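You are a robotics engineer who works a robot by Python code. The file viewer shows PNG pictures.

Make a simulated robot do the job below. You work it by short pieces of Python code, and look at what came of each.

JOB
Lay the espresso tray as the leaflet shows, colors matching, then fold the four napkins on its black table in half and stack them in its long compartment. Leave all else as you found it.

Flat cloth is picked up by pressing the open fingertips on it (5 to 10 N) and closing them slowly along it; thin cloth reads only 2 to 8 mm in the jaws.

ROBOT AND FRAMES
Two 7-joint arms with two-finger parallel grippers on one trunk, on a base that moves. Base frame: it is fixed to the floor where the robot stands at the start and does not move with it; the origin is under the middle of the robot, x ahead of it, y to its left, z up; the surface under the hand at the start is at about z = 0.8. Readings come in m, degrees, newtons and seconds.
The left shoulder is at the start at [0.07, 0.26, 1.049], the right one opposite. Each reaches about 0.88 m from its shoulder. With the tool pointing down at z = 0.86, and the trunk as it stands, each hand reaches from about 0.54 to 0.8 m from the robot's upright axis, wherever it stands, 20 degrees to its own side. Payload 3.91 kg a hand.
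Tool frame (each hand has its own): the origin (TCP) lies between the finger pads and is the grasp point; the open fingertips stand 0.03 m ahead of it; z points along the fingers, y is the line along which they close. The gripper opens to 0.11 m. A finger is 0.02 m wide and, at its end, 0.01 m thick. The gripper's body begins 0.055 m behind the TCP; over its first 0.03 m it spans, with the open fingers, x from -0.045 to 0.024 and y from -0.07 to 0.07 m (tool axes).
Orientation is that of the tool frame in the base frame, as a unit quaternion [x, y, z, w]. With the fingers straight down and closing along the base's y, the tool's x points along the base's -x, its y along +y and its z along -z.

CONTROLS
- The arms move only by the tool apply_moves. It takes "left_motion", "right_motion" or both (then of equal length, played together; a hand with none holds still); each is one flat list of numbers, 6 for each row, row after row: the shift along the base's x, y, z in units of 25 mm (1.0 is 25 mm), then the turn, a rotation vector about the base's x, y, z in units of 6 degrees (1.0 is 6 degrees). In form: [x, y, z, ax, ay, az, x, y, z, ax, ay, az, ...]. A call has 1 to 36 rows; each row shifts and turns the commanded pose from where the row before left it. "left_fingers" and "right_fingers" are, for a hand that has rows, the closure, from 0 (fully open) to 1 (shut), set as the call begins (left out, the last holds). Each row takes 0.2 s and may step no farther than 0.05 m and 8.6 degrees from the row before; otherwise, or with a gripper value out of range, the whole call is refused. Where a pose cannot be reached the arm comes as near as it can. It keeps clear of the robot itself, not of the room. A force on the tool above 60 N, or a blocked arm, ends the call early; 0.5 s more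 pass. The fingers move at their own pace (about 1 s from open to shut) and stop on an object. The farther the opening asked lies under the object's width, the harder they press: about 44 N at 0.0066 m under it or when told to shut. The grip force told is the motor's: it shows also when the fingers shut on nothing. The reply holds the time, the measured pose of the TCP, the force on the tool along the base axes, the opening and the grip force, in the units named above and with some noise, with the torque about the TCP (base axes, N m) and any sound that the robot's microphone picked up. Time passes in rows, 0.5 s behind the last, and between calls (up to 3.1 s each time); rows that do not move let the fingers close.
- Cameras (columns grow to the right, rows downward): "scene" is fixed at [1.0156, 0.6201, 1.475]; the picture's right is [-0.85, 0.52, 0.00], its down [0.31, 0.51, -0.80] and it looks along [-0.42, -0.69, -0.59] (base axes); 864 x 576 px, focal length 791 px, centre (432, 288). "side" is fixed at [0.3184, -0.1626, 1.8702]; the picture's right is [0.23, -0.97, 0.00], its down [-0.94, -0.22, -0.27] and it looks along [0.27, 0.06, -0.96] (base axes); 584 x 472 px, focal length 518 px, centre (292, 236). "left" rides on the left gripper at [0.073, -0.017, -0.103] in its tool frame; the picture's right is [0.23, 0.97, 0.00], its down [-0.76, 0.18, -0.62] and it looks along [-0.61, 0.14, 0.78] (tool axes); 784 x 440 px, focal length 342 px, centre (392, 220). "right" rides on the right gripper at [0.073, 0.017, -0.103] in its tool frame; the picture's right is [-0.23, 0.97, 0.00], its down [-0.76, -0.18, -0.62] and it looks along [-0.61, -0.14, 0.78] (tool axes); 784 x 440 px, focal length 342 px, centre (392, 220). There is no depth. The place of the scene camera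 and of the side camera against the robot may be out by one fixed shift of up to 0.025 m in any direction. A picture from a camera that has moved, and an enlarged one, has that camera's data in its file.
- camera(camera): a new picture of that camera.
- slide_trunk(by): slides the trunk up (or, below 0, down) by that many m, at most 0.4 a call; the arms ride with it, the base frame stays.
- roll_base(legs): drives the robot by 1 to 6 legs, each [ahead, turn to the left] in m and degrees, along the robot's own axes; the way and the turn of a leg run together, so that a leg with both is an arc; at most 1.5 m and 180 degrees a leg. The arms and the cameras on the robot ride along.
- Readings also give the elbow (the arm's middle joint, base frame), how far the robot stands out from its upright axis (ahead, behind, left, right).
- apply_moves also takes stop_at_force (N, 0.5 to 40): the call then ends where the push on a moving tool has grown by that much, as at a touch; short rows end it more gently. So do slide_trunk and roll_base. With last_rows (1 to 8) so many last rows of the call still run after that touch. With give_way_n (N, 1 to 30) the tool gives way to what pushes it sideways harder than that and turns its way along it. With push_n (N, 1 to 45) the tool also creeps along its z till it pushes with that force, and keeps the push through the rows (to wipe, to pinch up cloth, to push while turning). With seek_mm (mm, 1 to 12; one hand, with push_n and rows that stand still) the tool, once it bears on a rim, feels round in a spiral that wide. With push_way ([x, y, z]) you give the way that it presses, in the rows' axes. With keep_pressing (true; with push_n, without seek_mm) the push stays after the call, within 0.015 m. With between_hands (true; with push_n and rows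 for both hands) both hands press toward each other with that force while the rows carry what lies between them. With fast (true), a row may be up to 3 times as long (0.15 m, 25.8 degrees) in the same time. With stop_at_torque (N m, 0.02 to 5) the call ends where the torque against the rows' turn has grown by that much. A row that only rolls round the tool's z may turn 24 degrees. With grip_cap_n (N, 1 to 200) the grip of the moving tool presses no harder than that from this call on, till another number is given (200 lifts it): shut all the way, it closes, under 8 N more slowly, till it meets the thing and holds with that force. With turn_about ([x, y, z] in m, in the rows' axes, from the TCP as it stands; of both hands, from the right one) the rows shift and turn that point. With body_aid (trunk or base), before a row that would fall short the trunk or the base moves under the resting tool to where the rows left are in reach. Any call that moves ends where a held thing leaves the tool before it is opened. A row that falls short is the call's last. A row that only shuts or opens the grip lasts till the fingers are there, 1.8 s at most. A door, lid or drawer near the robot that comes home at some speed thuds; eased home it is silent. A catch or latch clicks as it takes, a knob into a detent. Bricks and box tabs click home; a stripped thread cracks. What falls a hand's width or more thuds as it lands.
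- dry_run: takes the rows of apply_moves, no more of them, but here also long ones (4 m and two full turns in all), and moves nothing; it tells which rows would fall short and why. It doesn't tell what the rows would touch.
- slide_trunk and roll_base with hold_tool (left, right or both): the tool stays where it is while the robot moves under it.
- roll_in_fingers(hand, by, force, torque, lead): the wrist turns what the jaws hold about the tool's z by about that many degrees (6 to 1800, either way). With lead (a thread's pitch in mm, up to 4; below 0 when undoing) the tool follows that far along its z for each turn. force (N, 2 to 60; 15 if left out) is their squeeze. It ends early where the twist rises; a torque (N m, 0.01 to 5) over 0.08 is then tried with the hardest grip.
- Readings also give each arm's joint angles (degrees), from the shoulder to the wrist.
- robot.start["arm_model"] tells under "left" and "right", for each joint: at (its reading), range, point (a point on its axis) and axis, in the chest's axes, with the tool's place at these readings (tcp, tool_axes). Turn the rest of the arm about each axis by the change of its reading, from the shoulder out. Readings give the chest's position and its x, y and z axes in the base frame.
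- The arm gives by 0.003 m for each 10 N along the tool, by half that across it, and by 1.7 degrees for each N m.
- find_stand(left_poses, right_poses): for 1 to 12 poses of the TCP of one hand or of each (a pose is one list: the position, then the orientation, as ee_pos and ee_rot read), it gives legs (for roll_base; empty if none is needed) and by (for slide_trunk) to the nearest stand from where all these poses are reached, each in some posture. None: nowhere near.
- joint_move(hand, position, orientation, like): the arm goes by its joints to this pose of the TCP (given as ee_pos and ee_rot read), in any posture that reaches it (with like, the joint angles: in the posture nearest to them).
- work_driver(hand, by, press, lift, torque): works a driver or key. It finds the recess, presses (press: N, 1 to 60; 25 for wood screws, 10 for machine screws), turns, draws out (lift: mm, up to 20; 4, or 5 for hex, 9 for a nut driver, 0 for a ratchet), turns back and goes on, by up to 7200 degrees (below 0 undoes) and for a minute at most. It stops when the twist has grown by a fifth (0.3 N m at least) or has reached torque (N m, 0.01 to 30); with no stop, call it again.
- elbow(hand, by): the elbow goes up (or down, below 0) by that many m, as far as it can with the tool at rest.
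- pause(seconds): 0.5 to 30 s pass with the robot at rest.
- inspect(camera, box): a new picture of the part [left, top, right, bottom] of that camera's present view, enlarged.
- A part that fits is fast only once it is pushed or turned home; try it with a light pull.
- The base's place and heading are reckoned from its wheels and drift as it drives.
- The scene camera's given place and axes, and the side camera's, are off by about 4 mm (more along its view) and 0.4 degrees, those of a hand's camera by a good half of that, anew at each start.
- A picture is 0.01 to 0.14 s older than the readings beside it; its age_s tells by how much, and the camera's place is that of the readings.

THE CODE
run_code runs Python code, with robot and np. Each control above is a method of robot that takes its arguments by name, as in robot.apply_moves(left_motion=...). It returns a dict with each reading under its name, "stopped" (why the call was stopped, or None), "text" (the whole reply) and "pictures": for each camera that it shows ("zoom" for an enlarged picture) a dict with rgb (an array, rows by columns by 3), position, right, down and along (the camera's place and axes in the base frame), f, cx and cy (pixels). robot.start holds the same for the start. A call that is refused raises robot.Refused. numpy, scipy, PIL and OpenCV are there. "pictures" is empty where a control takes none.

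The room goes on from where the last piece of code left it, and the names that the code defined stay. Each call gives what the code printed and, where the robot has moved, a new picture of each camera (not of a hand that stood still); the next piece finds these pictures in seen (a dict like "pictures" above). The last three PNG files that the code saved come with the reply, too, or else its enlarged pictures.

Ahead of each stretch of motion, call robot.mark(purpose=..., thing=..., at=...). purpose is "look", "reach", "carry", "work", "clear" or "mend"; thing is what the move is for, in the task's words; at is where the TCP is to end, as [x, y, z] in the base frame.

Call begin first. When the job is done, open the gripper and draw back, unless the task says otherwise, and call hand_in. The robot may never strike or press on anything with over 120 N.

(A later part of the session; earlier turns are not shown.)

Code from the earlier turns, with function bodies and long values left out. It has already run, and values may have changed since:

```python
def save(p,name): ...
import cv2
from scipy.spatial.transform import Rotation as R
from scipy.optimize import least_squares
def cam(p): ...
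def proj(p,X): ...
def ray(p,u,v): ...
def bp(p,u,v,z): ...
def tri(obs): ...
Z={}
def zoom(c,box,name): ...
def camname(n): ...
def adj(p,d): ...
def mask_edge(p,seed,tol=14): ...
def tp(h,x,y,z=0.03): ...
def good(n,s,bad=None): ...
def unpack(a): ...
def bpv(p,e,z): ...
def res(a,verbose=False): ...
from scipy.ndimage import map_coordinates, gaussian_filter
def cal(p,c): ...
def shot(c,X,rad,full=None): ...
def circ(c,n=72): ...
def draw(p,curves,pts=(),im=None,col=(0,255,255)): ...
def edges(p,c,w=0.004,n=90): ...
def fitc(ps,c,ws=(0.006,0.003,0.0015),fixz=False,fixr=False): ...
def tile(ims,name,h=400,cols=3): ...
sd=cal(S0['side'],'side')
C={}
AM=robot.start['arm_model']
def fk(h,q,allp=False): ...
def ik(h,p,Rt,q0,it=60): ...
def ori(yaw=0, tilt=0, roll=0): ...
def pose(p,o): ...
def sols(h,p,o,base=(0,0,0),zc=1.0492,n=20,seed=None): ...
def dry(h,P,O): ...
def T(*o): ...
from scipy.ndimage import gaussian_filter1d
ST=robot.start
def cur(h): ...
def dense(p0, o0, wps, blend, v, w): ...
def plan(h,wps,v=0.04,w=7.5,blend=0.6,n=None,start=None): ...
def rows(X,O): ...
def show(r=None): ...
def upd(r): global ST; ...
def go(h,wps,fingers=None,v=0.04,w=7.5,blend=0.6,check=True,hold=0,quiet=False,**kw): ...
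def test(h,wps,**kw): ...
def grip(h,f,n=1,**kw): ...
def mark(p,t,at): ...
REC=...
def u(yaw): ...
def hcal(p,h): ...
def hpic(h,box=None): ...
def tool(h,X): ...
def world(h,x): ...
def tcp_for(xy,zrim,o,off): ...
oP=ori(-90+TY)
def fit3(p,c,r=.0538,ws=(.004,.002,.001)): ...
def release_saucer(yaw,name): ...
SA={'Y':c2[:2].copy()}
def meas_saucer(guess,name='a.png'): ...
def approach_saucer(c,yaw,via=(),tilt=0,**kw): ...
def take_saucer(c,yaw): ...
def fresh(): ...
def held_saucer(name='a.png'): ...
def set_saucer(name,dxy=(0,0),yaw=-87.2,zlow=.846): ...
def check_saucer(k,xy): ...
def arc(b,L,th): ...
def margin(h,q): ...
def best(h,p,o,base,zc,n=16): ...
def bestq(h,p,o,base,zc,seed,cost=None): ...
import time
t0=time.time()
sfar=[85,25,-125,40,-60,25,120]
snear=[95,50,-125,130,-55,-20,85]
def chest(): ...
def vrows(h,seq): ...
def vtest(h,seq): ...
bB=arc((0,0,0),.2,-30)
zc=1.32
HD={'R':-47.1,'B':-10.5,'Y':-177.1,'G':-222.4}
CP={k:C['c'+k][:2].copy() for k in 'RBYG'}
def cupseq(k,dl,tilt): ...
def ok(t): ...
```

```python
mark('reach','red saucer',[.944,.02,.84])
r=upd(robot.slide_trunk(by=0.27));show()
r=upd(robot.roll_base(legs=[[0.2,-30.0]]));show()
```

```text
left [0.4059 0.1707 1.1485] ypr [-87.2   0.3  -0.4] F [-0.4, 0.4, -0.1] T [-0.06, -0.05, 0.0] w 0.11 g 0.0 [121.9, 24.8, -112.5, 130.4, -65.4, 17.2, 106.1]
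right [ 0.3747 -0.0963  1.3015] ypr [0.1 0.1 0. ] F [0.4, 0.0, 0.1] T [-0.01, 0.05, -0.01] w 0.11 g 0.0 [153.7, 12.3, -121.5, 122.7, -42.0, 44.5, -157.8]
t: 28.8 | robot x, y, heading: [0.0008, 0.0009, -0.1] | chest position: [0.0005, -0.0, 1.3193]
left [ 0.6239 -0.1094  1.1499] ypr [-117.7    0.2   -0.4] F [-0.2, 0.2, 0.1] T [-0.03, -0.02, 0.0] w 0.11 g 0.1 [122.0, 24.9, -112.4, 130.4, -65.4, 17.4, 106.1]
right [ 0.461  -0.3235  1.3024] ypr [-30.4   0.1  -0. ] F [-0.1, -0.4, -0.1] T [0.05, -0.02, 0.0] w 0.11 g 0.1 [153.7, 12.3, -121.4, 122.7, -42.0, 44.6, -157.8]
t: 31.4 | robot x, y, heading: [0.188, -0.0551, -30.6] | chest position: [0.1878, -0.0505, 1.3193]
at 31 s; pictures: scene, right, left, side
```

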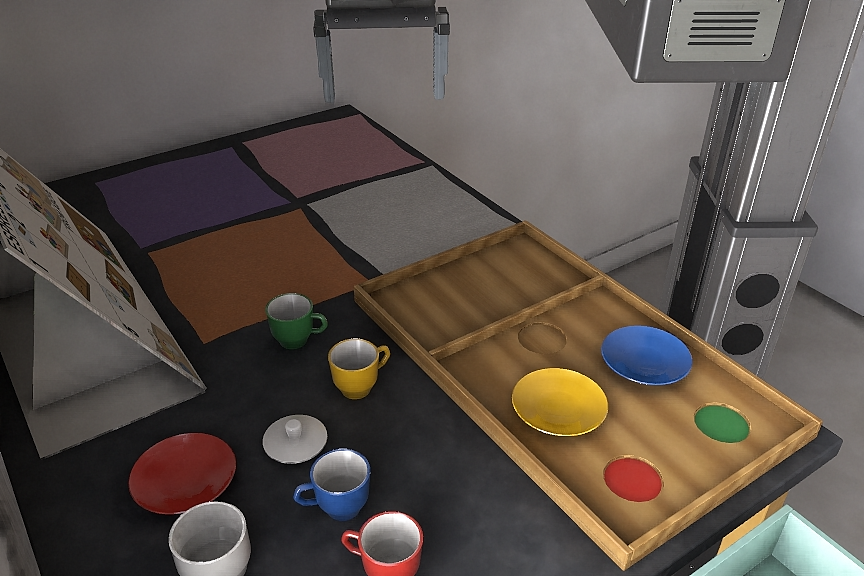

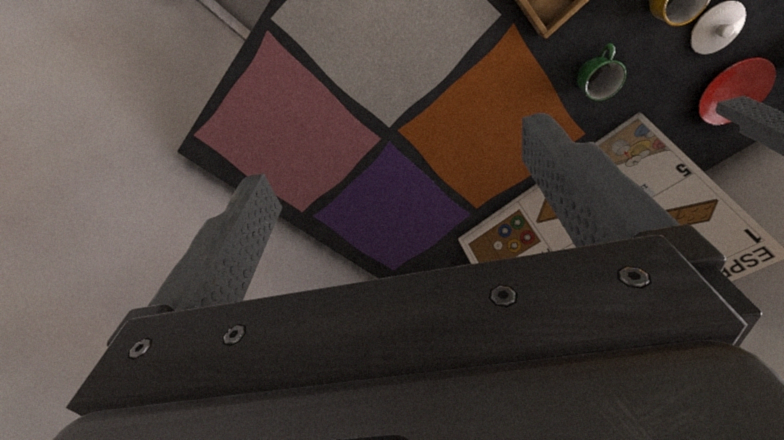

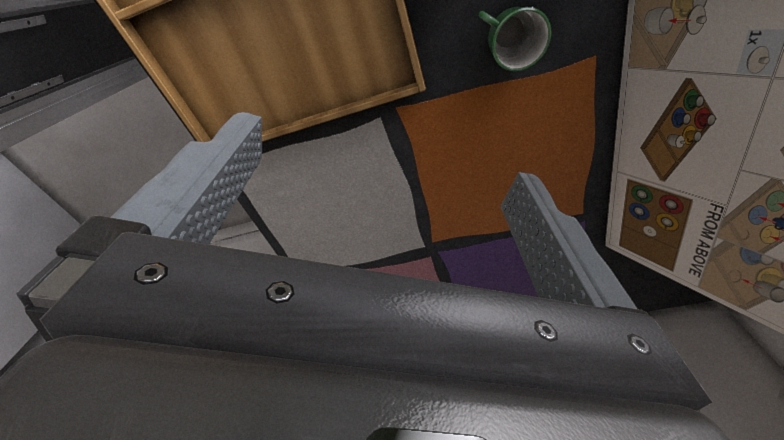

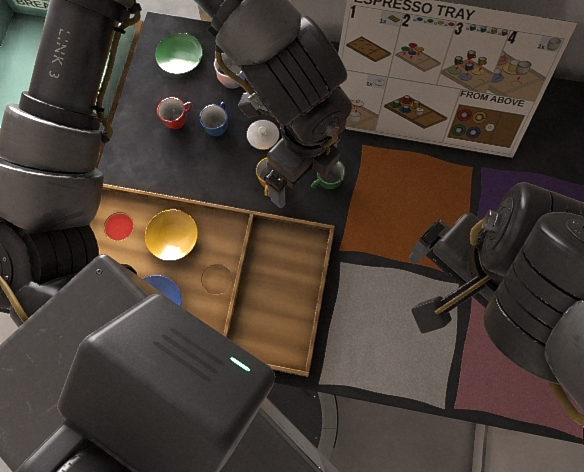

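```python
# outlines of the napkins (true frame) from the start pictures
def outline(p,seed,z=0.8,tol=10,step=5):
    e=mask_edge(p,seed,tol);H,W=p['rgb'].shape[:2]
    X=bpv(p,e,z);Xs=gaussian_filter1d(X,3,axis=0,mode='wrap')
    T_=np.roll(Xs,-3,0)-np.roll(Xs,3,0);N=np.stack([T_[:,1],-T_[:,0],0*T_[:,0]],1);N/=np.linalg.norm(N,axis=1)[:,None]+1e-12
    k=(e[:,0]>3)&(e[:,0]<W-3)&(e[:,1]>3)&(e[:,1]<H-3)
    return Xs[k][::step],N[k][::step]
NAP={}
p=cal(Z['sd2'],'side');q=cal(Z['sc6'],'scene')
NAP['o']=outline(p,(310,120),tol=18);NAP['g']=outline(p,(290,310),tol=12)
NAP['p']=outline(q,(480,150),tol=9);NAP['v']=outline(q,(200,230),tol=11)
def line(a,b,n=30):
    a=np.array(a,float);b=np.array(b,float);t=np.linspace(.05,.95,n)[:,None];d=(b-a)/np.linalg.norm(b-a)
    return a+(b-a)*t,np.tile([d[1],-d[0],0],(n,1))
def ring(c,n=60):
    X=circ(c,n);N=X-[c[0],c[1],c[2]];return X,N/c[3]
def TR(a,b,z): # tray frame -> true frame
    return np.r_[np.array([.4825,.0755])+R.from_euler('z',2.77,degrees=True).apply([a,b,0])[:2],z]
DR=np.zeros(3)  # told = true shifted by DR (dx,dy,dtheta about (0.6,0))
def told(X,d=None):
    d=DR if d is None else d;X=np.array(X,float);c0=np.array([.6,0,0])
    return R.from_euler('z',d[2]).apply(X-c0)+c0+[d[0],d[1],0]
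def true(X,d=None):
    d=DR if d is None else d;X=np.array(X,float);c0=np.array([.6,0,0])
    return R.from_euler('z',-d[2]).apply(X-c0-[d[0],d[1],0])+c0
HMASK={'left':[[(0,440),(0,360),(15,290),(60,240),(110,212),(185,138),(235,106),(268,112),(268,165),(222,245),(530,290),(495,205),(518,166),(545,175),(580,215),(640,302),(665,312),(720,410),(745,440)]],
'right':[[(784,440),(784,360),(769,290),(724,240),(674,212),(599,138),(549,106),(516,112),(516,165),(562,245),(254,290),(289,205),(266,166),(239,175),(204,215),(144,302),(119,312),(60,410),(40,440)]]}
def hmask(h,extra=None):
    m=np.zeros((440,784),np.uint8);cv2.fillPoly(m,[np.array(x) for x in HMASK[h]+(extra or [])],1);return m
def align(pics,models,d0=None,ws=(.012,.005,.002),name='a.png',prior=(.02,.02,.02)):
    d=(DR if d0 is None else np.array(d0,float)).copy();dst=d.copy()
    X=np.vstack([m[0] for m in models]);N=np.vstack([m[1] for m in models])
    ims=[np.sqrt(gaussian_filter(np.asarray(p['rgb']).astype(float),(.8,.8,0)))*16 for p,m in pics]
    for w in ws:
        A=[];rs=np.linspace(-w,w,33)
        for (p,m),im in zip(pics,ims):
            H,W=im.shape[:2]
            for x,n in zip(X,N):
                Xs=told(x+rs[:,None]*n,d)
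                if ((Xs-p['position'])@p['along']).min()<0.03:continue
                uv=proj(p,Xs)
                if uv.min()<2 or uv[:,0].max()>W-2 or uv[:,1].max()>H-2:continue
                if m is not None and m[uv[:,1].astype(int),uv[:,0].astype(int)].any():continue
                s=np.stack([map_coordinates(im[...,k],[uv[:,1]-.5,uv[:,0]-.5],order=1) for k in range(3)],1)
                g=np.linalg.norm(np.gradient(s,axis=0),axis=1);i=np.argmax(g[1:-1])+1
                if i in(1,31):continue
                A.append((x,n,Xs[i]))
        a,n,b=map(np.array,zip(*A))
        f=least_squares(lambda d:np.r_[np.sum((true(b,d)-a)*n,1),(d-dst)/prior*0.0003],d,loss='cauchy',f_scale=max(w/8,.0004),x_scale=.001);d=f.x
    print('drift mm,mm,deg',np.round(d[:2]*1e3,1),round(np.degrees(d[2]),2),'n',len(a),'med',round(np.median(np.abs(f.fun))*1e3,2))
    if name:tile([draw(p,[told(X,d)[(told(X,d)-p['position'])@p['along']>0.03]]) for p,m in pics],name,h=440,cols=2)
    return d
pl_=hpic('left');pr_=hpic('right')
d1=align([(pl_,hmask('left'))],list(NAP.values()),name=None)
d2=align([(pr_,hmask('right'))],list(NAP.values()),name=None)
DR=align([(pl_,hmask('left')),(pr_,hmask('right'))],list(NAP.values()))
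```

```text
drift mm,mm,deg [-4.5  2.5] 0.12 n 236 med 0.6
drift mm,mm,deg [-5.8 -0.1] 0.28 n 345 med 0.71
drift mm,mm,deg [-3.6  1.3] 0.02 n 558 med 0.78
at 31 s; pictures: a.png
```

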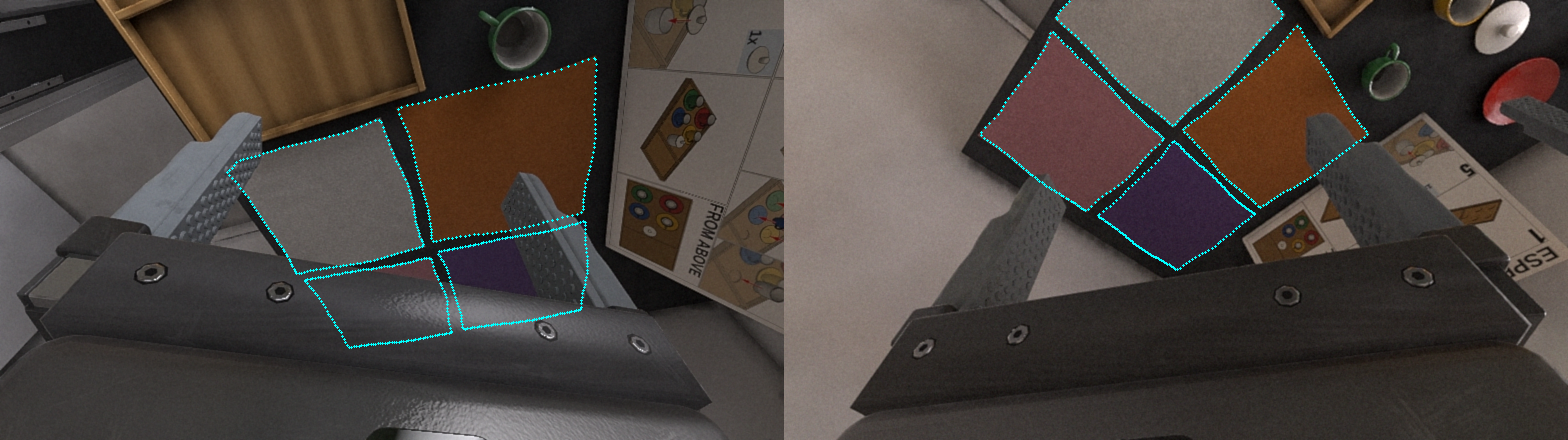

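```python
DR=np.array([-.004,.002,np.radians(.1)])
cR=told([.952,.0166,0])
mark('reach','red saucer',cR-0.009*u(-35)+[0,0,.84])
approach_saucer(cR,-35,via=[([.84,.06,.98],ori(-50))],v=0.045)
cz=meas_saucer(cR);print(cz[:2]-[.952,.0166])
```

```text
left [0.9241 0.0358 0.8598] ypr [-35.2  -0.1  -0.2] F [0.0, 0.1, 0.2] T [-0.02, 0.02, -0.01] w 0.11 g 0.0 [81.6, 35.3, -125.4, 55.9, -51.5, 15.3, 113.4]
right [ 0.4607 -0.3248  1.3023] ypr [-30.4   0.1  -0. ] F [0.0, -0.3, -0.6] T [0.04, -0.01, -0.01] w 0.11 g 0.0 [153.7, 12.3, -121.4, 122.7, -42.0, 44.5, -157.8]
t: 35.8 | left joints allow a turn about the tool's z of: [300.0, -80.0] | robot x, y, heading: [0.1878, -0.0551, -30.6] | chest position: [0.1876, -0.0518, 1.3197]
free z [0.9492 0.0171 0.8181 0.055 ] 0.07 fixed z [0.9485 0.0174 0.8192 0.0546] 0.08 tool [-0.0305 -0.0008  0.0406]
[-0.0035  0.0008]
at 36 s; pictures: scene, left, side, a.png
```

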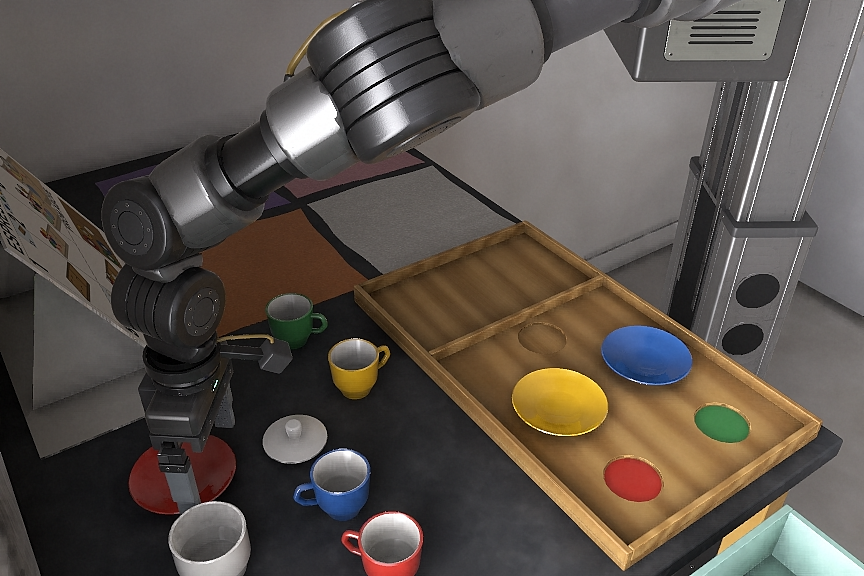

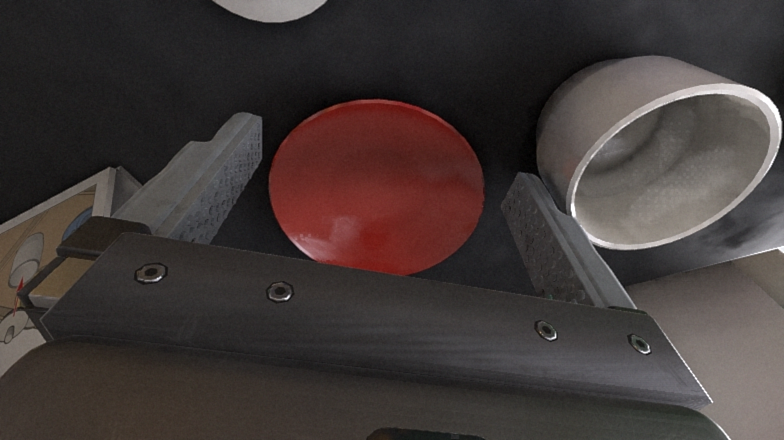

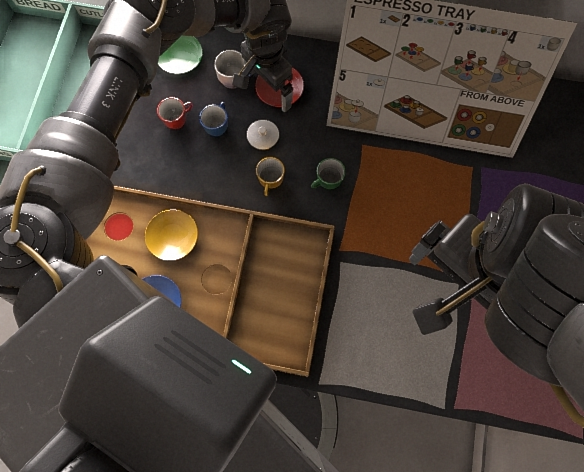

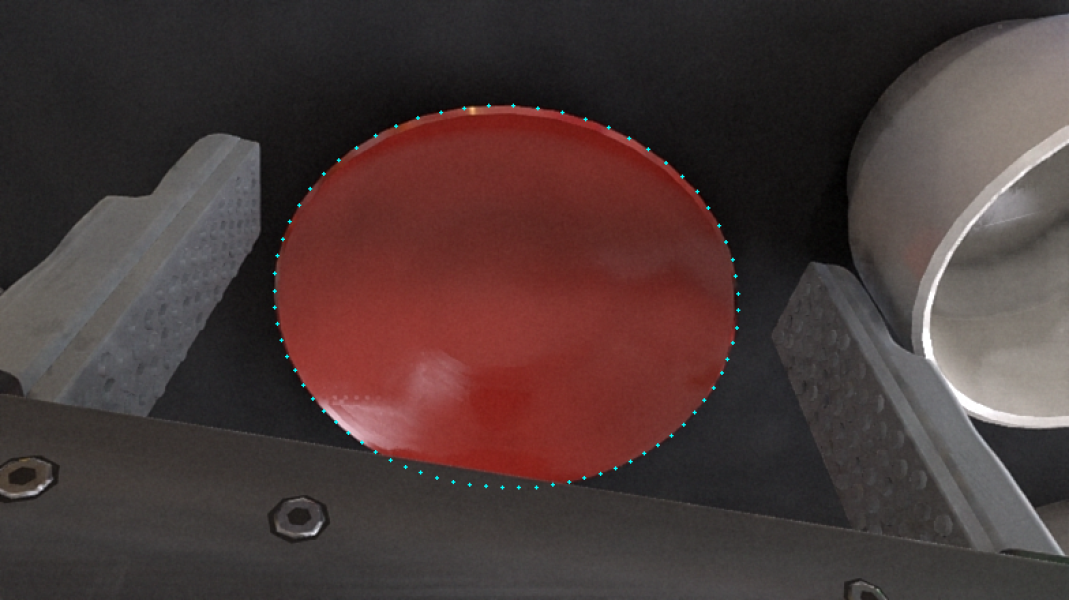

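```python
take_saucer([.9488,.0173],-35)
o_=held_saucer()
```

```text
left [0.9428 0.0188 0.8457] ypr [-35.3   0.2   1.6] F [-1.1, -6.4, 11.9] T [0.67, -0.38, -0.16] w 0.1067 g 20.5 [77.4, 27.9, -125.0, 40.7, -53.3, 20.0, 108.6]
right [ 0.4592 -0.3259  1.3023] ypr [-30.4   0.    0.1] F [0.0, 0.2, -0.4] T [-0.04, -0.01, -0.01] w 0.11 g 0.0 [153.7, 12.3, -121.4, 122.7, -42.0, 44.5, -157.8]
t: 38.3 | left joints allow a turn about the tool's z of: [290.0, -110.0] | robot x, y, heading: [0.1878, -0.055, -30.6] | chest position: [0.186, -0.0529, 1.3196]
held [0.9443 0.0172 0.8249 0.0522] 0.05 [-0.0022 -0.0011  0.0208]
at 38 s; pictures: scene, left, side, a.png
```

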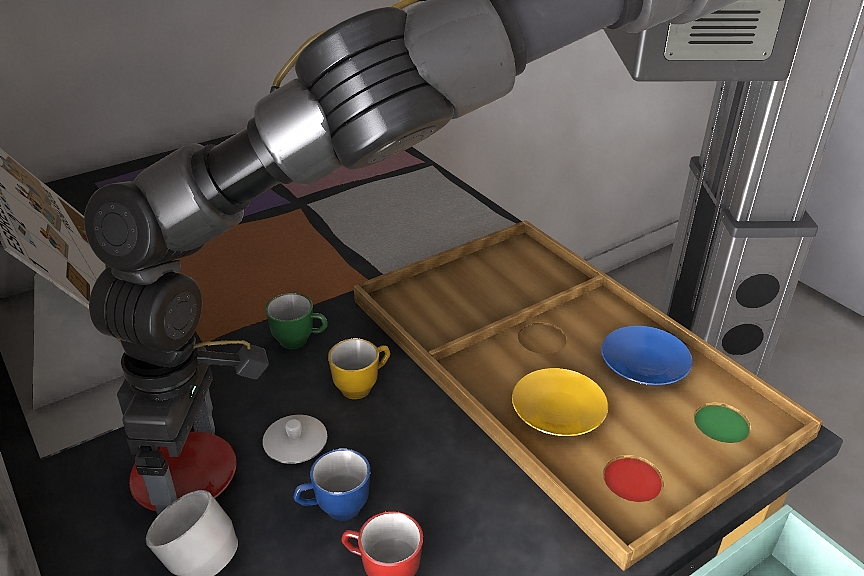

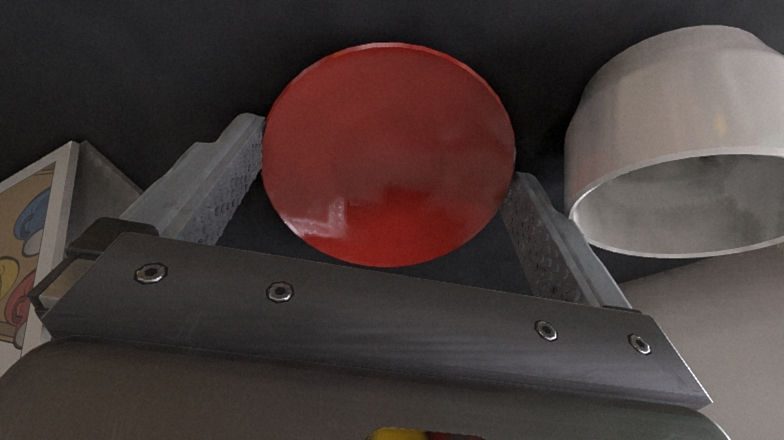

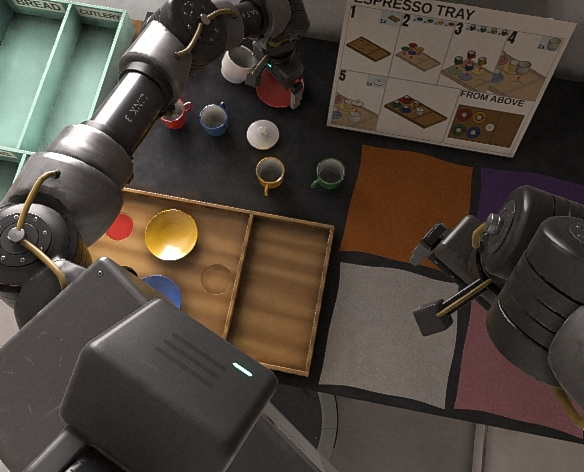

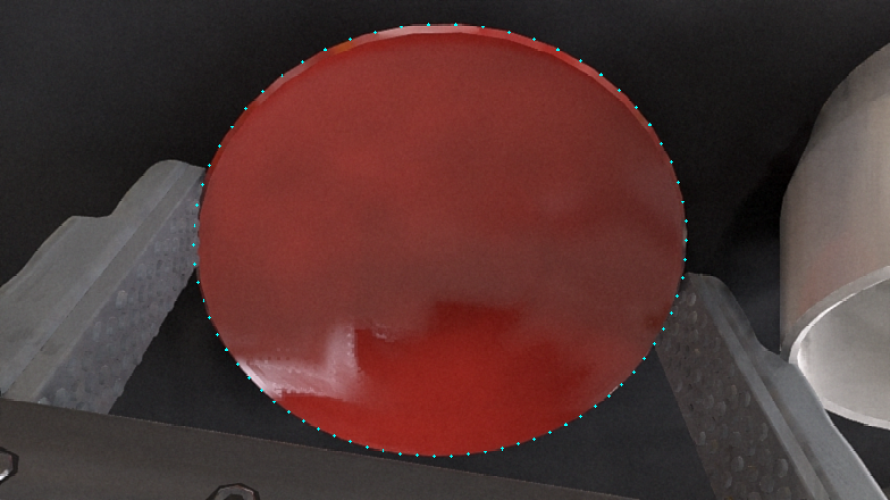

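```python
ps=zoom('scene',[110,400,290,576],'scm');ps=cal(ps,'scene')
p=hpic('left',[480,0,784,300])
q=hpic('left',[210,20,570,290])
c,e=fitc([q],[*world('left',[-.006,0,.027]),.055],ws=(.005,.003,.001),fixr=True);print(c,e,tool('left',c[:3]))
print(ST['text'])
tile([ps['rgb'],p['rgb']],'a.png',h=576)
```

```text
[0.9481 0.0157 0.8183 0.055 ] 8.710705572544455e-05 [-0.0062 -0.0002  0.0274]
t: 38.3
left_ee_pos: [0.9428, 0.0188, 0.8457]
left_ee_rot: [0.303, 0.953, 0.014, 0.003]
left_contact_force: [-1.1, -6.4, 11.9]
left_mean force: [-0.81, -6.71, 11.38]
left_ft_torque: [0.67, -0.38, -0.16]
left_width: 0.1067
left_grip_force: 20.5
left_joint angles: [77.4, 27.9, -125.0, 40.7, -53.3, 20.0, 108.6]
left_elbow: [0.747, 0.101, 1.227]
right_ee_pos: [0.4592, -0.3259, 1.3023]
right_ee_rot: [0.262, 0.965, 0.001, 0.0]
right_contact_force: [0.0, 0.2, -0.4]
right_mean force: [0.16, 0.24, -0.44]
right_ft_torque: [-0.04, -0.01, -0.01]
right_width: 0.11
right_grip_force: 0.0
right_joint angles: [153.7, 12.3, -121.4, 122.7, -42.0, 44.5, -157.8]
right_elbow: [0.244, -0.45, 1.649]
left joints allow a turn about the tool's z of: [290.0, -110.0]
trunk travel left (down, up): [-0.829, 0.111]
robot x, y, heading: [0.1878, -0.055, -30.6]
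stands out: [0.66, 0.28, 0.51, 0.4]
chest position: [0.186, -0.0529, 1.3196]
chest axes: [[0.8617, -0.5074, 0.0007], [0.5074, 0.8617, 0.0021], [-0.0017, -0.0014, 1.0]]
at 38 s; pictures: scm.png, a.png
```

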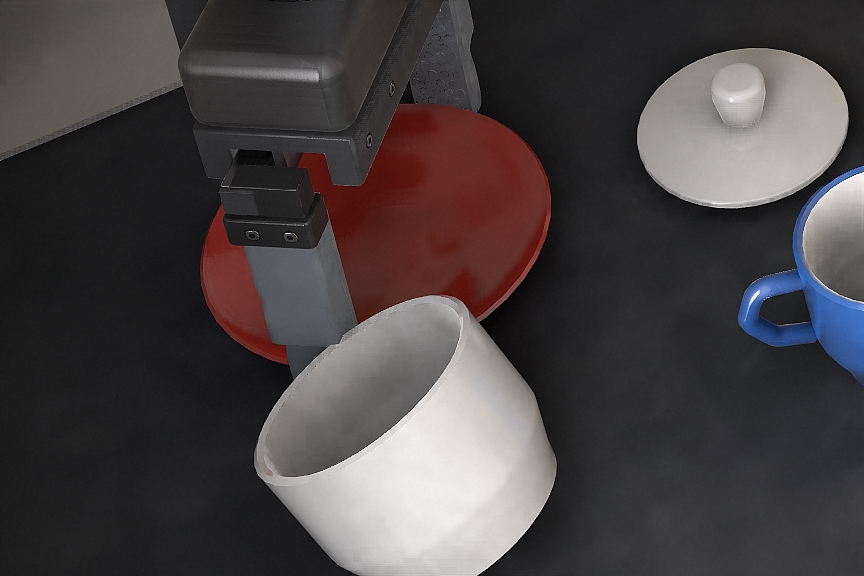

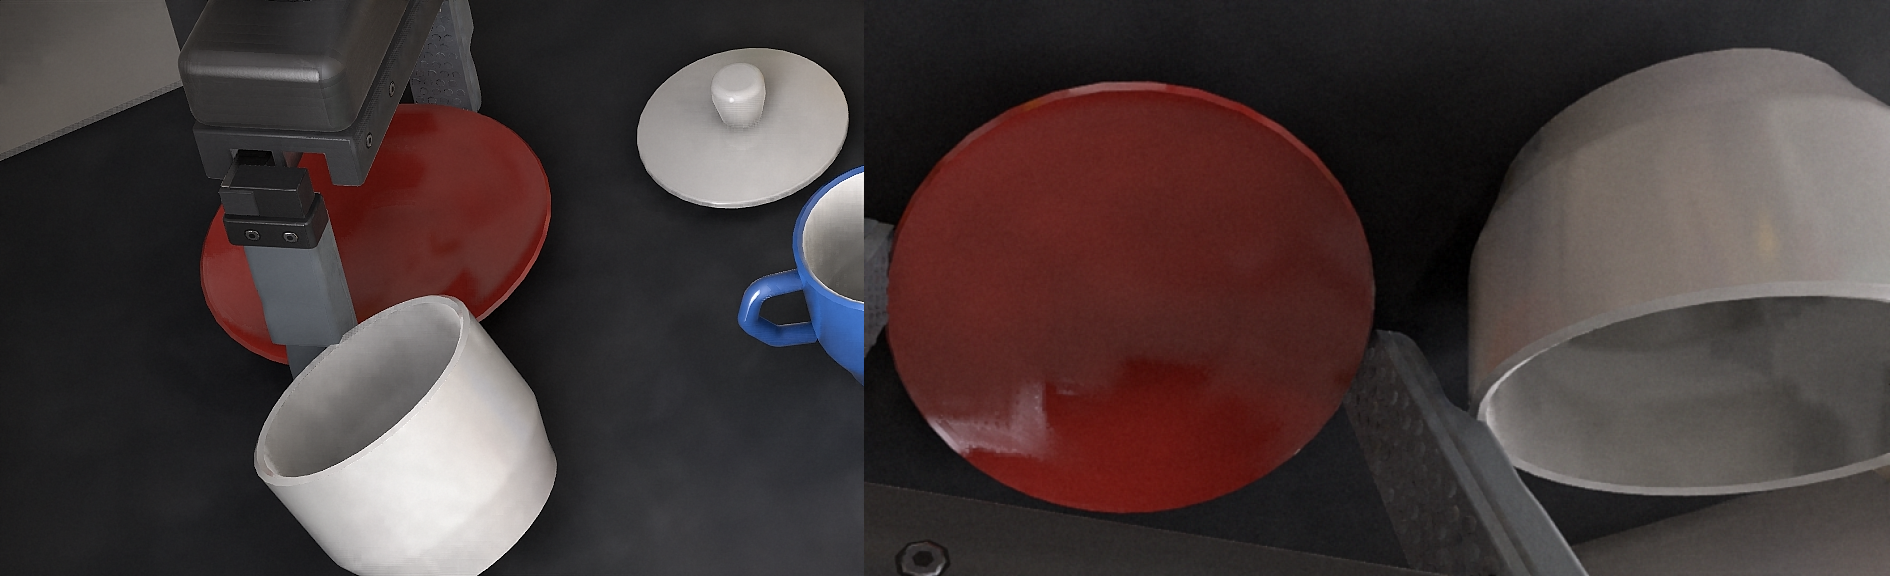

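```python
E1=np.array([(255,465),(268,420),(300,372),(380,315),(440,295),(469,320),(458,375),(400,433),(330,472),(275,486)],float)
k=440/576
E2=(np.array([(1477,412),(1520,358),(1650,303),(1800,282),(1500,455),(1600,485),(1750,494),(1880,478)],float)-[864,0])*k
def rr(a):
    Rt=R.from_rotvec([a[3],a[4],0]);n=Rt.apply([0,0,1]);o=[]
    for pp,E,c in((ps,E1,a[:3]),(p,E2,a[:3]+[-.0035,.0008,0])):
        for uu,vv in E:
            d=ray(pp,uu,vv);X=pp['position']+d*((c-pp['position'])@n)/(d@n);o.append(np.linalg.norm(X-c)-.035)
    return o
f=least_squares(rr,[.965,.115,.86,.3,.2]);print(f.x,np.degrees(np.hypot(*f.x[3:])),np.std(f.fun))
n=R.from_rotvec([*f.x[3:],0]).apply([0,0,1]);print('axis',n,'foot centre',f.x[:3]-0.057*n)
```

```text
[0.9761 0.1107 0.863  0.3883 0.2973] 28.020294459631604 0.0012285891272892388
axis [ 0.2856 -0.373   0.8828] foot centre [0.9598 0.1319 0.8127]
at 38 s; pictures: none, as the robot has not moved
```

```python
mark('mend','sugar bowl',[.922,.035,.864])
def rel(h,segs,**kw):
    rw=[]
    for d,n in segs: rw+=[float(x) for x in list(np.array(d)/n/0.025)+[0,0,0]]*n
    r=upd(robot.apply_moves(**{h+'_motion':rw},**kw));show();return r
rel('left',[([-.002,.0014,.005],3),([-.012,.0084,.007],8),([-.005,.003,.006],5),([0,0,.008],4)],left_fingers=0.0)
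```

```text
left [0.92   0.0359 0.8677] ypr [-34.8   0.1   0.2] F [0.0, 0.1, -0.3] T [-0.01, 0.01, 0.0] w 0.11 g 0.1 [81.3, 36.8, -120.3, 57.8, -55.7, 11.6, 112.1]
right [ 0.4613 -0.324   1.3023] ypr [-30.4   0.1  -0. ] F [0.1, 0.3, -0.3] T [-0.04, 0.01, -0.01] w 0.11 g 0.1 [153.7, 12.3, -121.4, 122.7, -42.0, 44.6, -157.8]
t: 43.3 | left joints allow a turn about the tool's z of: [300.0, -80.0] | robot x, y, heading: [0.1878, -0.0551, -30.6] | chest position: [0.1881, -0.0511, 1.3195]
at 43 s; pictures: scene, left, side
```

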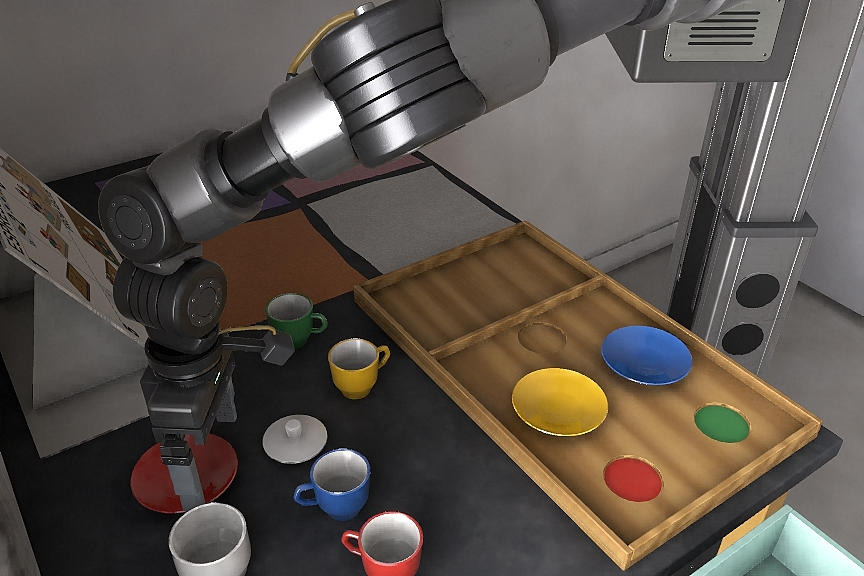

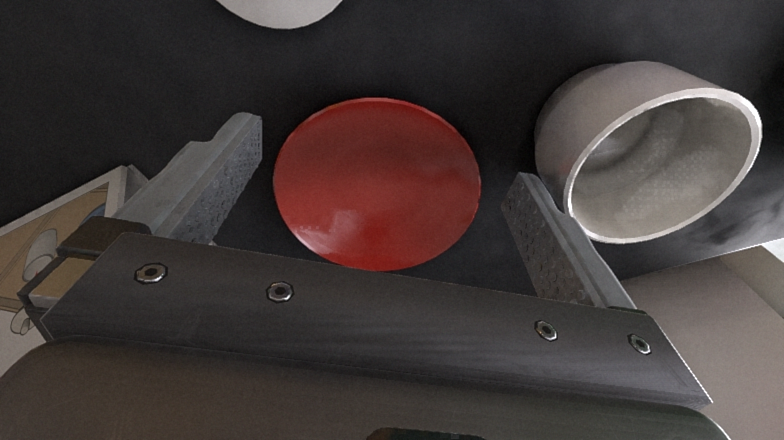

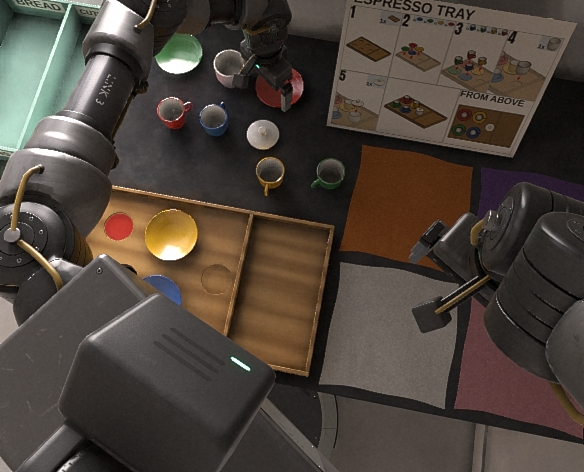

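```python
def boxpts(x,y,z,s=0.004):
    g=[np.linspace(a,b,max(2,int(abs(b-a)/s)+1)) for a,b in(x,y,z)]
    G_=np.stack(np.meshgrid(*g),-1).reshape(-1,3)
    m=np.zeros(len(G_),bool)
    for k,(a,b) in enumerate((x,y,z)):m|=np.isclose(G_[:,k],a)|np.isclose(G_[:,k],b)
    return G_[m]
_hp={}
def handpts(h,w):
    key=(h,round(w,3))
    if key not in _hp:
        a=w/2;L=[]
        for s in(-1,1):
            L+=[boxpts((-.01,.01),(s*a,s*(a+.01)),(0,.03)),boxpts((-.011,.011),(s*a,s*(a+.016)),(-.055,0.002))]
        cy=-.017 if h=='left' else .017
        L+=[boxpts((-.045,.024),(-.07,.07),(-.1,-.055),.01),boxpts((.058,.102),(cy-.022,cy+.022),(-.135,-.088),.01),boxpts((-.055,.055),(-.055,.055),(-.25,-.1),.02)]
        _hp[key]=np.vstack(L)
    return _hp[key]
OBS={}
def setcup(k,xy,hd,z0=.8):
    OBS['c'+k]=('c',xy[0],xy[1],.0298,z0+.057)
    for i,r_ in enumerate((.036,.045)):OBS['h%s%d'%(k,i)]=('c',*(np.array(xy)+r_*u(hd)[:2]),.005,z0+.051)
for k in 'RBYG':setcup(k,CP[k],HD[k])
OBS['bowl']=('c',.9588,.133,.0355,.858);OBS['lid']=('c',.8285,.025,.037,.814);OBS['knob']=('c',.8285,.025,.009,.833)
OBS['sG']=('c',.981,.266,.055,.821);OBS['sY']=('c',*SA['Y'],.055,.83);OBS['sB']=('c',.4076,.1412,.055,.83)
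for n,(a,b,ha,hb) in {'wF':(.151,0,.004,.26),'wN':(-.151,0,.004,.26),'wL':(0,.256,.155,.004),'wR':(0,-.256,.155,.004),'wD':(0,-.088,.155,.004)}.items():
    OBS[n]=('b',*TR(a,b,0)[:2],ha,hb,2.77,.826)
OBS['crate']=('b',.75,.6,.3,.215,1,.84)
def clear(h,p,o,w,skip=(),top=3):
    X=true(np.array(p)+o.apply(handpts(h,w)));out=[]
    for n,b in OBS.items():
        if n in skip:continue
        if b[0]=='c':dh=np.hypot(X[:,0]-b[1],X[:,1]-b[2])-b[3];dz=X[:,2]-b[4]
        else:
            Y=R.from_euler('z',-b[5],degrees=True).apply(X-[b[1],b[2],0]);e=np.abs(Y[:,:2])-[b[3],b[4]]
            dh=np.where(e.max(1)>0,np.linalg.norm(np.maximum(e,0),axis=1),e.max(1));dz=X[:,2]-b[6]
        d=np.where((dh>0)&(dz>0),np.hypot(dh,dz),np.maximum(dh,dz));out.append((round(d.min()*1e3,1),n))
    # leaflet: slab leaning from x=.89 (table) back and up
    dy=np.maximum(X[:,1]+.10,-.55-X[:,1]);xl=.885+np.clip(X[:,2]-.8,0,.32)*.5;dx=(xl-X[:,0])*.89
    out.append((round(np.maximum(np.maximum(dy,dx),X[:,2]-1.13).min()*1e3,1),'leaflet'))
    return sorted(out)[:top]
def pathclear(h,wps,w,skip=(),start=None,**kw):
    X,O=plan(h,wps,v=0.008,w=3,blend=kw.get('blend',0.6)*4,start=start);best={}
    for i in range(len(X)):
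        for d,n in clear(h,X[i],O[i],w,skip):
            best[n]=min(best.get(n,1e9),float(d))
    return sorted(best.items(),key=lambda x:x[1])[:4]
cz=meas_saucer([.9465,.0173])
print('leaflet top',tri([(sd,574,22),(cal(Z['sd2'],'side'),0,0)])[0] if 0 else '')
for yaw in(-35,-50,-60,-70,-80):
    c=np.r_[cz[:2],0]
    print(yaw,clear('left',c-.032*u(yaw)+[0,0,.862],ori(yaw),.11),clear('left',c-.026*u(yaw)+[0,0,.84],ori(yaw),.11),clear('left',c-.009*u(yaw)+[0,0,.84],ori(yaw),.11))
```

```text
free z [0.9472 0.0168 0.8185 0.055 ] 0.09 fixed z [0.9467 0.0171 0.8192 0.0548] 0.08 tool [-0.0328 -0.0004  0.0485]
leaflet top 
-35 [(np.float64(2.0), 'bowl'), (np.float64(32.6), 'lid'), (np.float64(49.7), 'leaflet')] [(np.float64(3.8), 'bowl'), (np.float64(33.1), 'lid'), (np.float64(46.3), 'leaflet')] [(np.float64(16.1), 'bowl'), (np.float64(36.5), 'leaflet'), (np.float64(50.1), 'lid')]
-50 [(np.float64(9.0), 'bowl'), (np.float64(22.0), 'lid'), (np.float64(40.7), 'knob')] [(np.float64(14.6), 'bowl'), (np.float64(18.1), 'lid'), (np.float64(43.3), 'knob')] [(np.float64(31.2), 'bowl'), (np.float64(34.0), 'lid'), (np.float64(41.9), 'leaflet')]
-60 [(np.float64(19.9), 'lid'), (np.float64(20.4), 'bowl'), (np.float64(36.5), 'knob')] [(np.float64(12.4), 'lid'), (np.float64(26.3), 'bowl'), (np.float64(35.8), 'knob')] [(np.float64(25.4), 'lid'), (np.float64(43.3), 'bowl'), (np.float64(47.2), 'leaflet')]
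-70 [(np.float64(20.8), 'lid'), (np.float64(30.7), 'bowl'), (np.float64(38.4), 'knob')] [(np.float64(11.9), 'lid'), (np.float64(34.3), 'knob'), (np.float64(36.6), 'bowl')] [(np.float64(19.7), 'lid'), (np.float64(42.5), 'knob'), (np.float64(52.5), 'leaflet')]
-80 [(np.float64(24.5), 'lid'), (np.float64(41.7), 'bowl'), (np.float64(44.7), 'knob')] [(np.float64(16.6), 'lid'), (np.float64(39.0), 'knob'), (np.float64(47.3), 'bowl')] [(np.float64(18.1), 'lid'), (np.float64(40.3), 'knob'), (np.float64(59.7), 'leaflet')]
at 43 s; pictures: a.png
```

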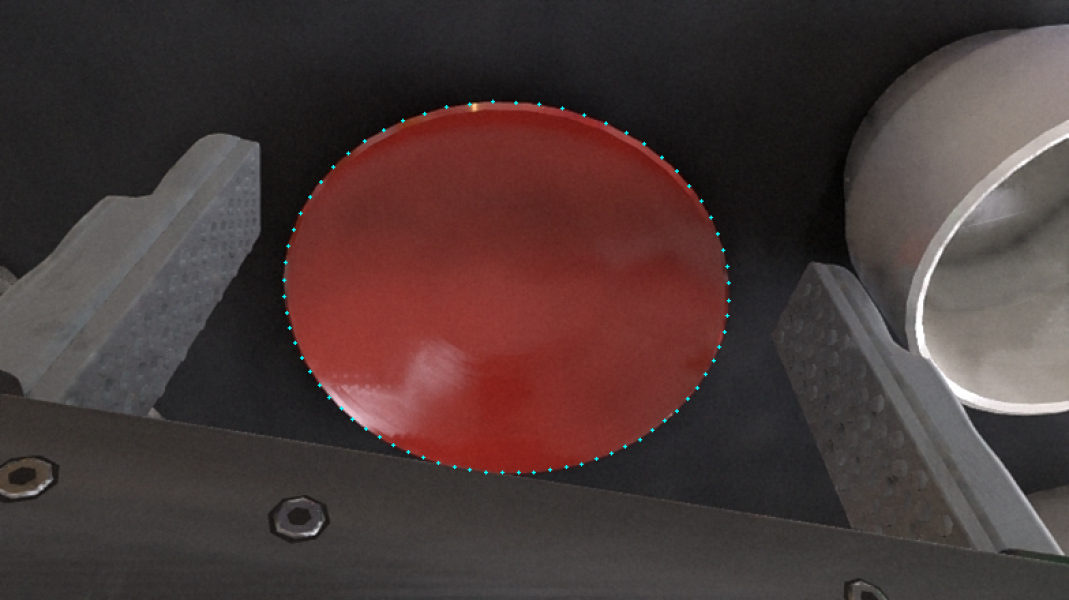

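```python
c=np.r_[.947,.017,0]
w_=[(c-.02*u(-42)+[0,0,.87],ori(-42),0.012),(c-.03*u(-60)+[0,0,.862],ori(-60),0.012)]
print(pathclear('left',w_,.11))
mark('mend','red saucer',c-0.009*u(-60)+[0,0,.84])
go('left',w_,w=6)
cz=meas_saucer(c)
```

```text
[('bowl', 5.4), ('lid', 20.6), ('knob', 38.0), ('leaflet', 47.4)]
left [0.9324 0.0428 0.8624] ypr [-60.3   0.1  -0.1] F [-0.4, 0.4, 0.1] T [-0.05, -0.06, 0.0] w 0.11 g 0.1 [82.1, 34.8, -127.2, 53.7, -51.2, 17.4, 87.5]
right [ 0.4616 -0.3243  1.3022] ypr [-30.4   0.1  -0. ] F [0.3, 0.0, -0.3] T [-0.03, 0.03, 0.0] w 0.11 g 0.2 [153.7, 12.3, -121.4, 122.7, -42.0, 44.5, -157.8]
t: 44.8 | left joints allow a turn about the tool's z of: [270.0, -110.0] | robot x, y, heading: [0.1878, -0.0551, -30.6] | chest position: [0.1884, -0.0513, 1.3196]
free z [0.9467 0.0169 0.8184 0.055 ] 0.07 fixed z [0.9464 0.0173 0.8192 0.0547] 0.12 tool [-0.0292 -0.0005  0.0432]
at 45 s; pictures: scene, left, side, a.png
```

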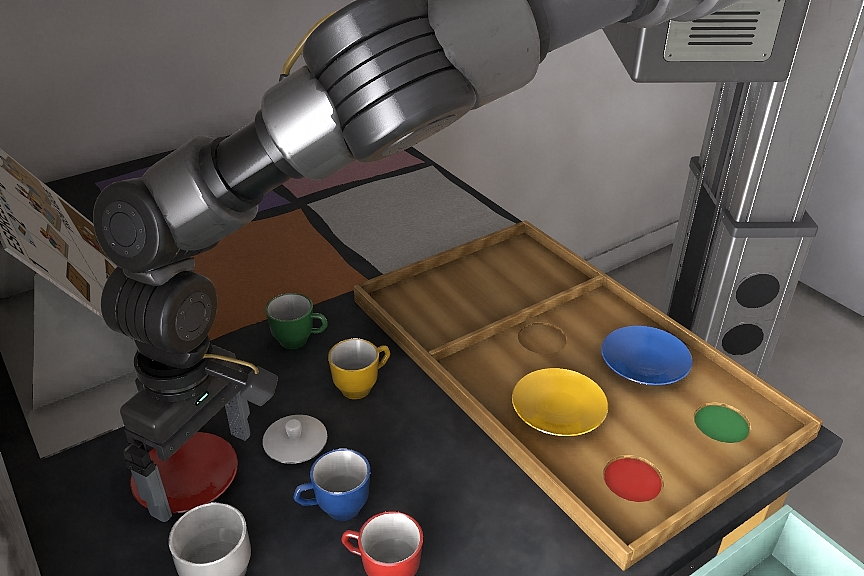

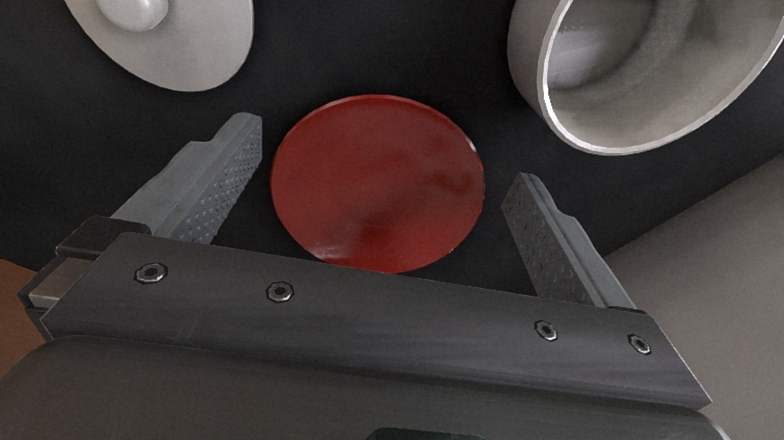

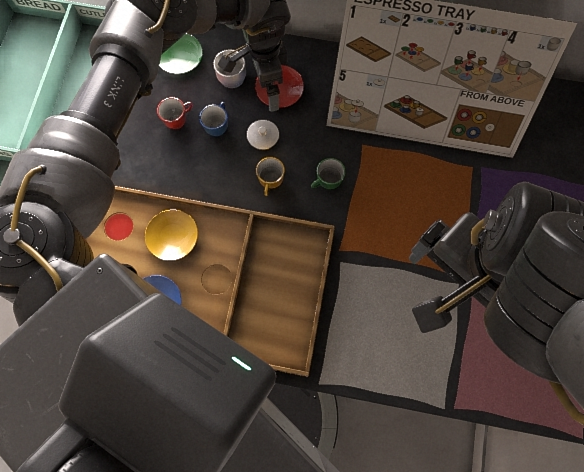

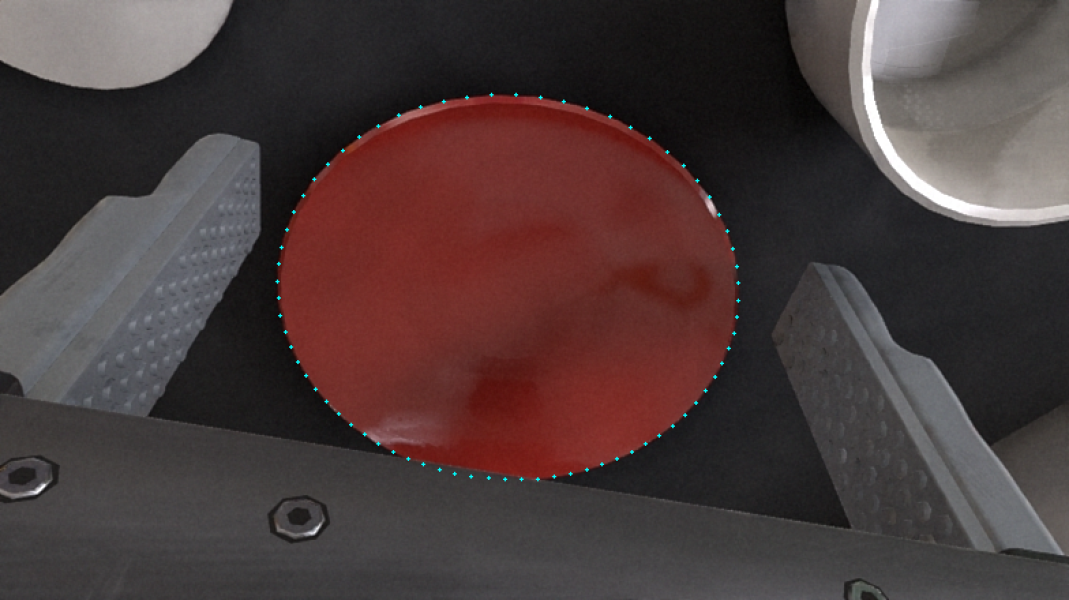

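```python
take_saucer([.9466,.0171],-60)
o_=held_saucer()
```

```text
left [0.9427 0.0251 0.8398] ypr [-59.7   0.1  -0.1] F [0.4, 0.4, 0.7] T [-0.04, 0.08, -0.01] w 0.1072 g 20.7 [76.6, 28.7, -124.1, 40.1, -52.8, 21.0, 83.0]
right [ 0.4613 -0.3242  1.3022] ypr [-30.4   0.1  -0. ] F [0.3, 0.2, -0.3] T [-0.03, 0.02, -0.01] w 0.11 g 0.0 [153.7, 12.3, -121.4, 122.7, -42.0, 44.6, -157.8]
t: 47.2 | left joints allow a turn about the tool's z of: [270.0, -130.0] | robot x, y, heading: [0.1878, -0.055, -30.6] | chest position: [0.1882, -0.0512, 1.3194]
held [0.947  0.0173 0.819  0.0547] 0.09 [-0.0089 -0.0002  0.0208]
at 47 s; pictures: scene, left, side, a.png
```

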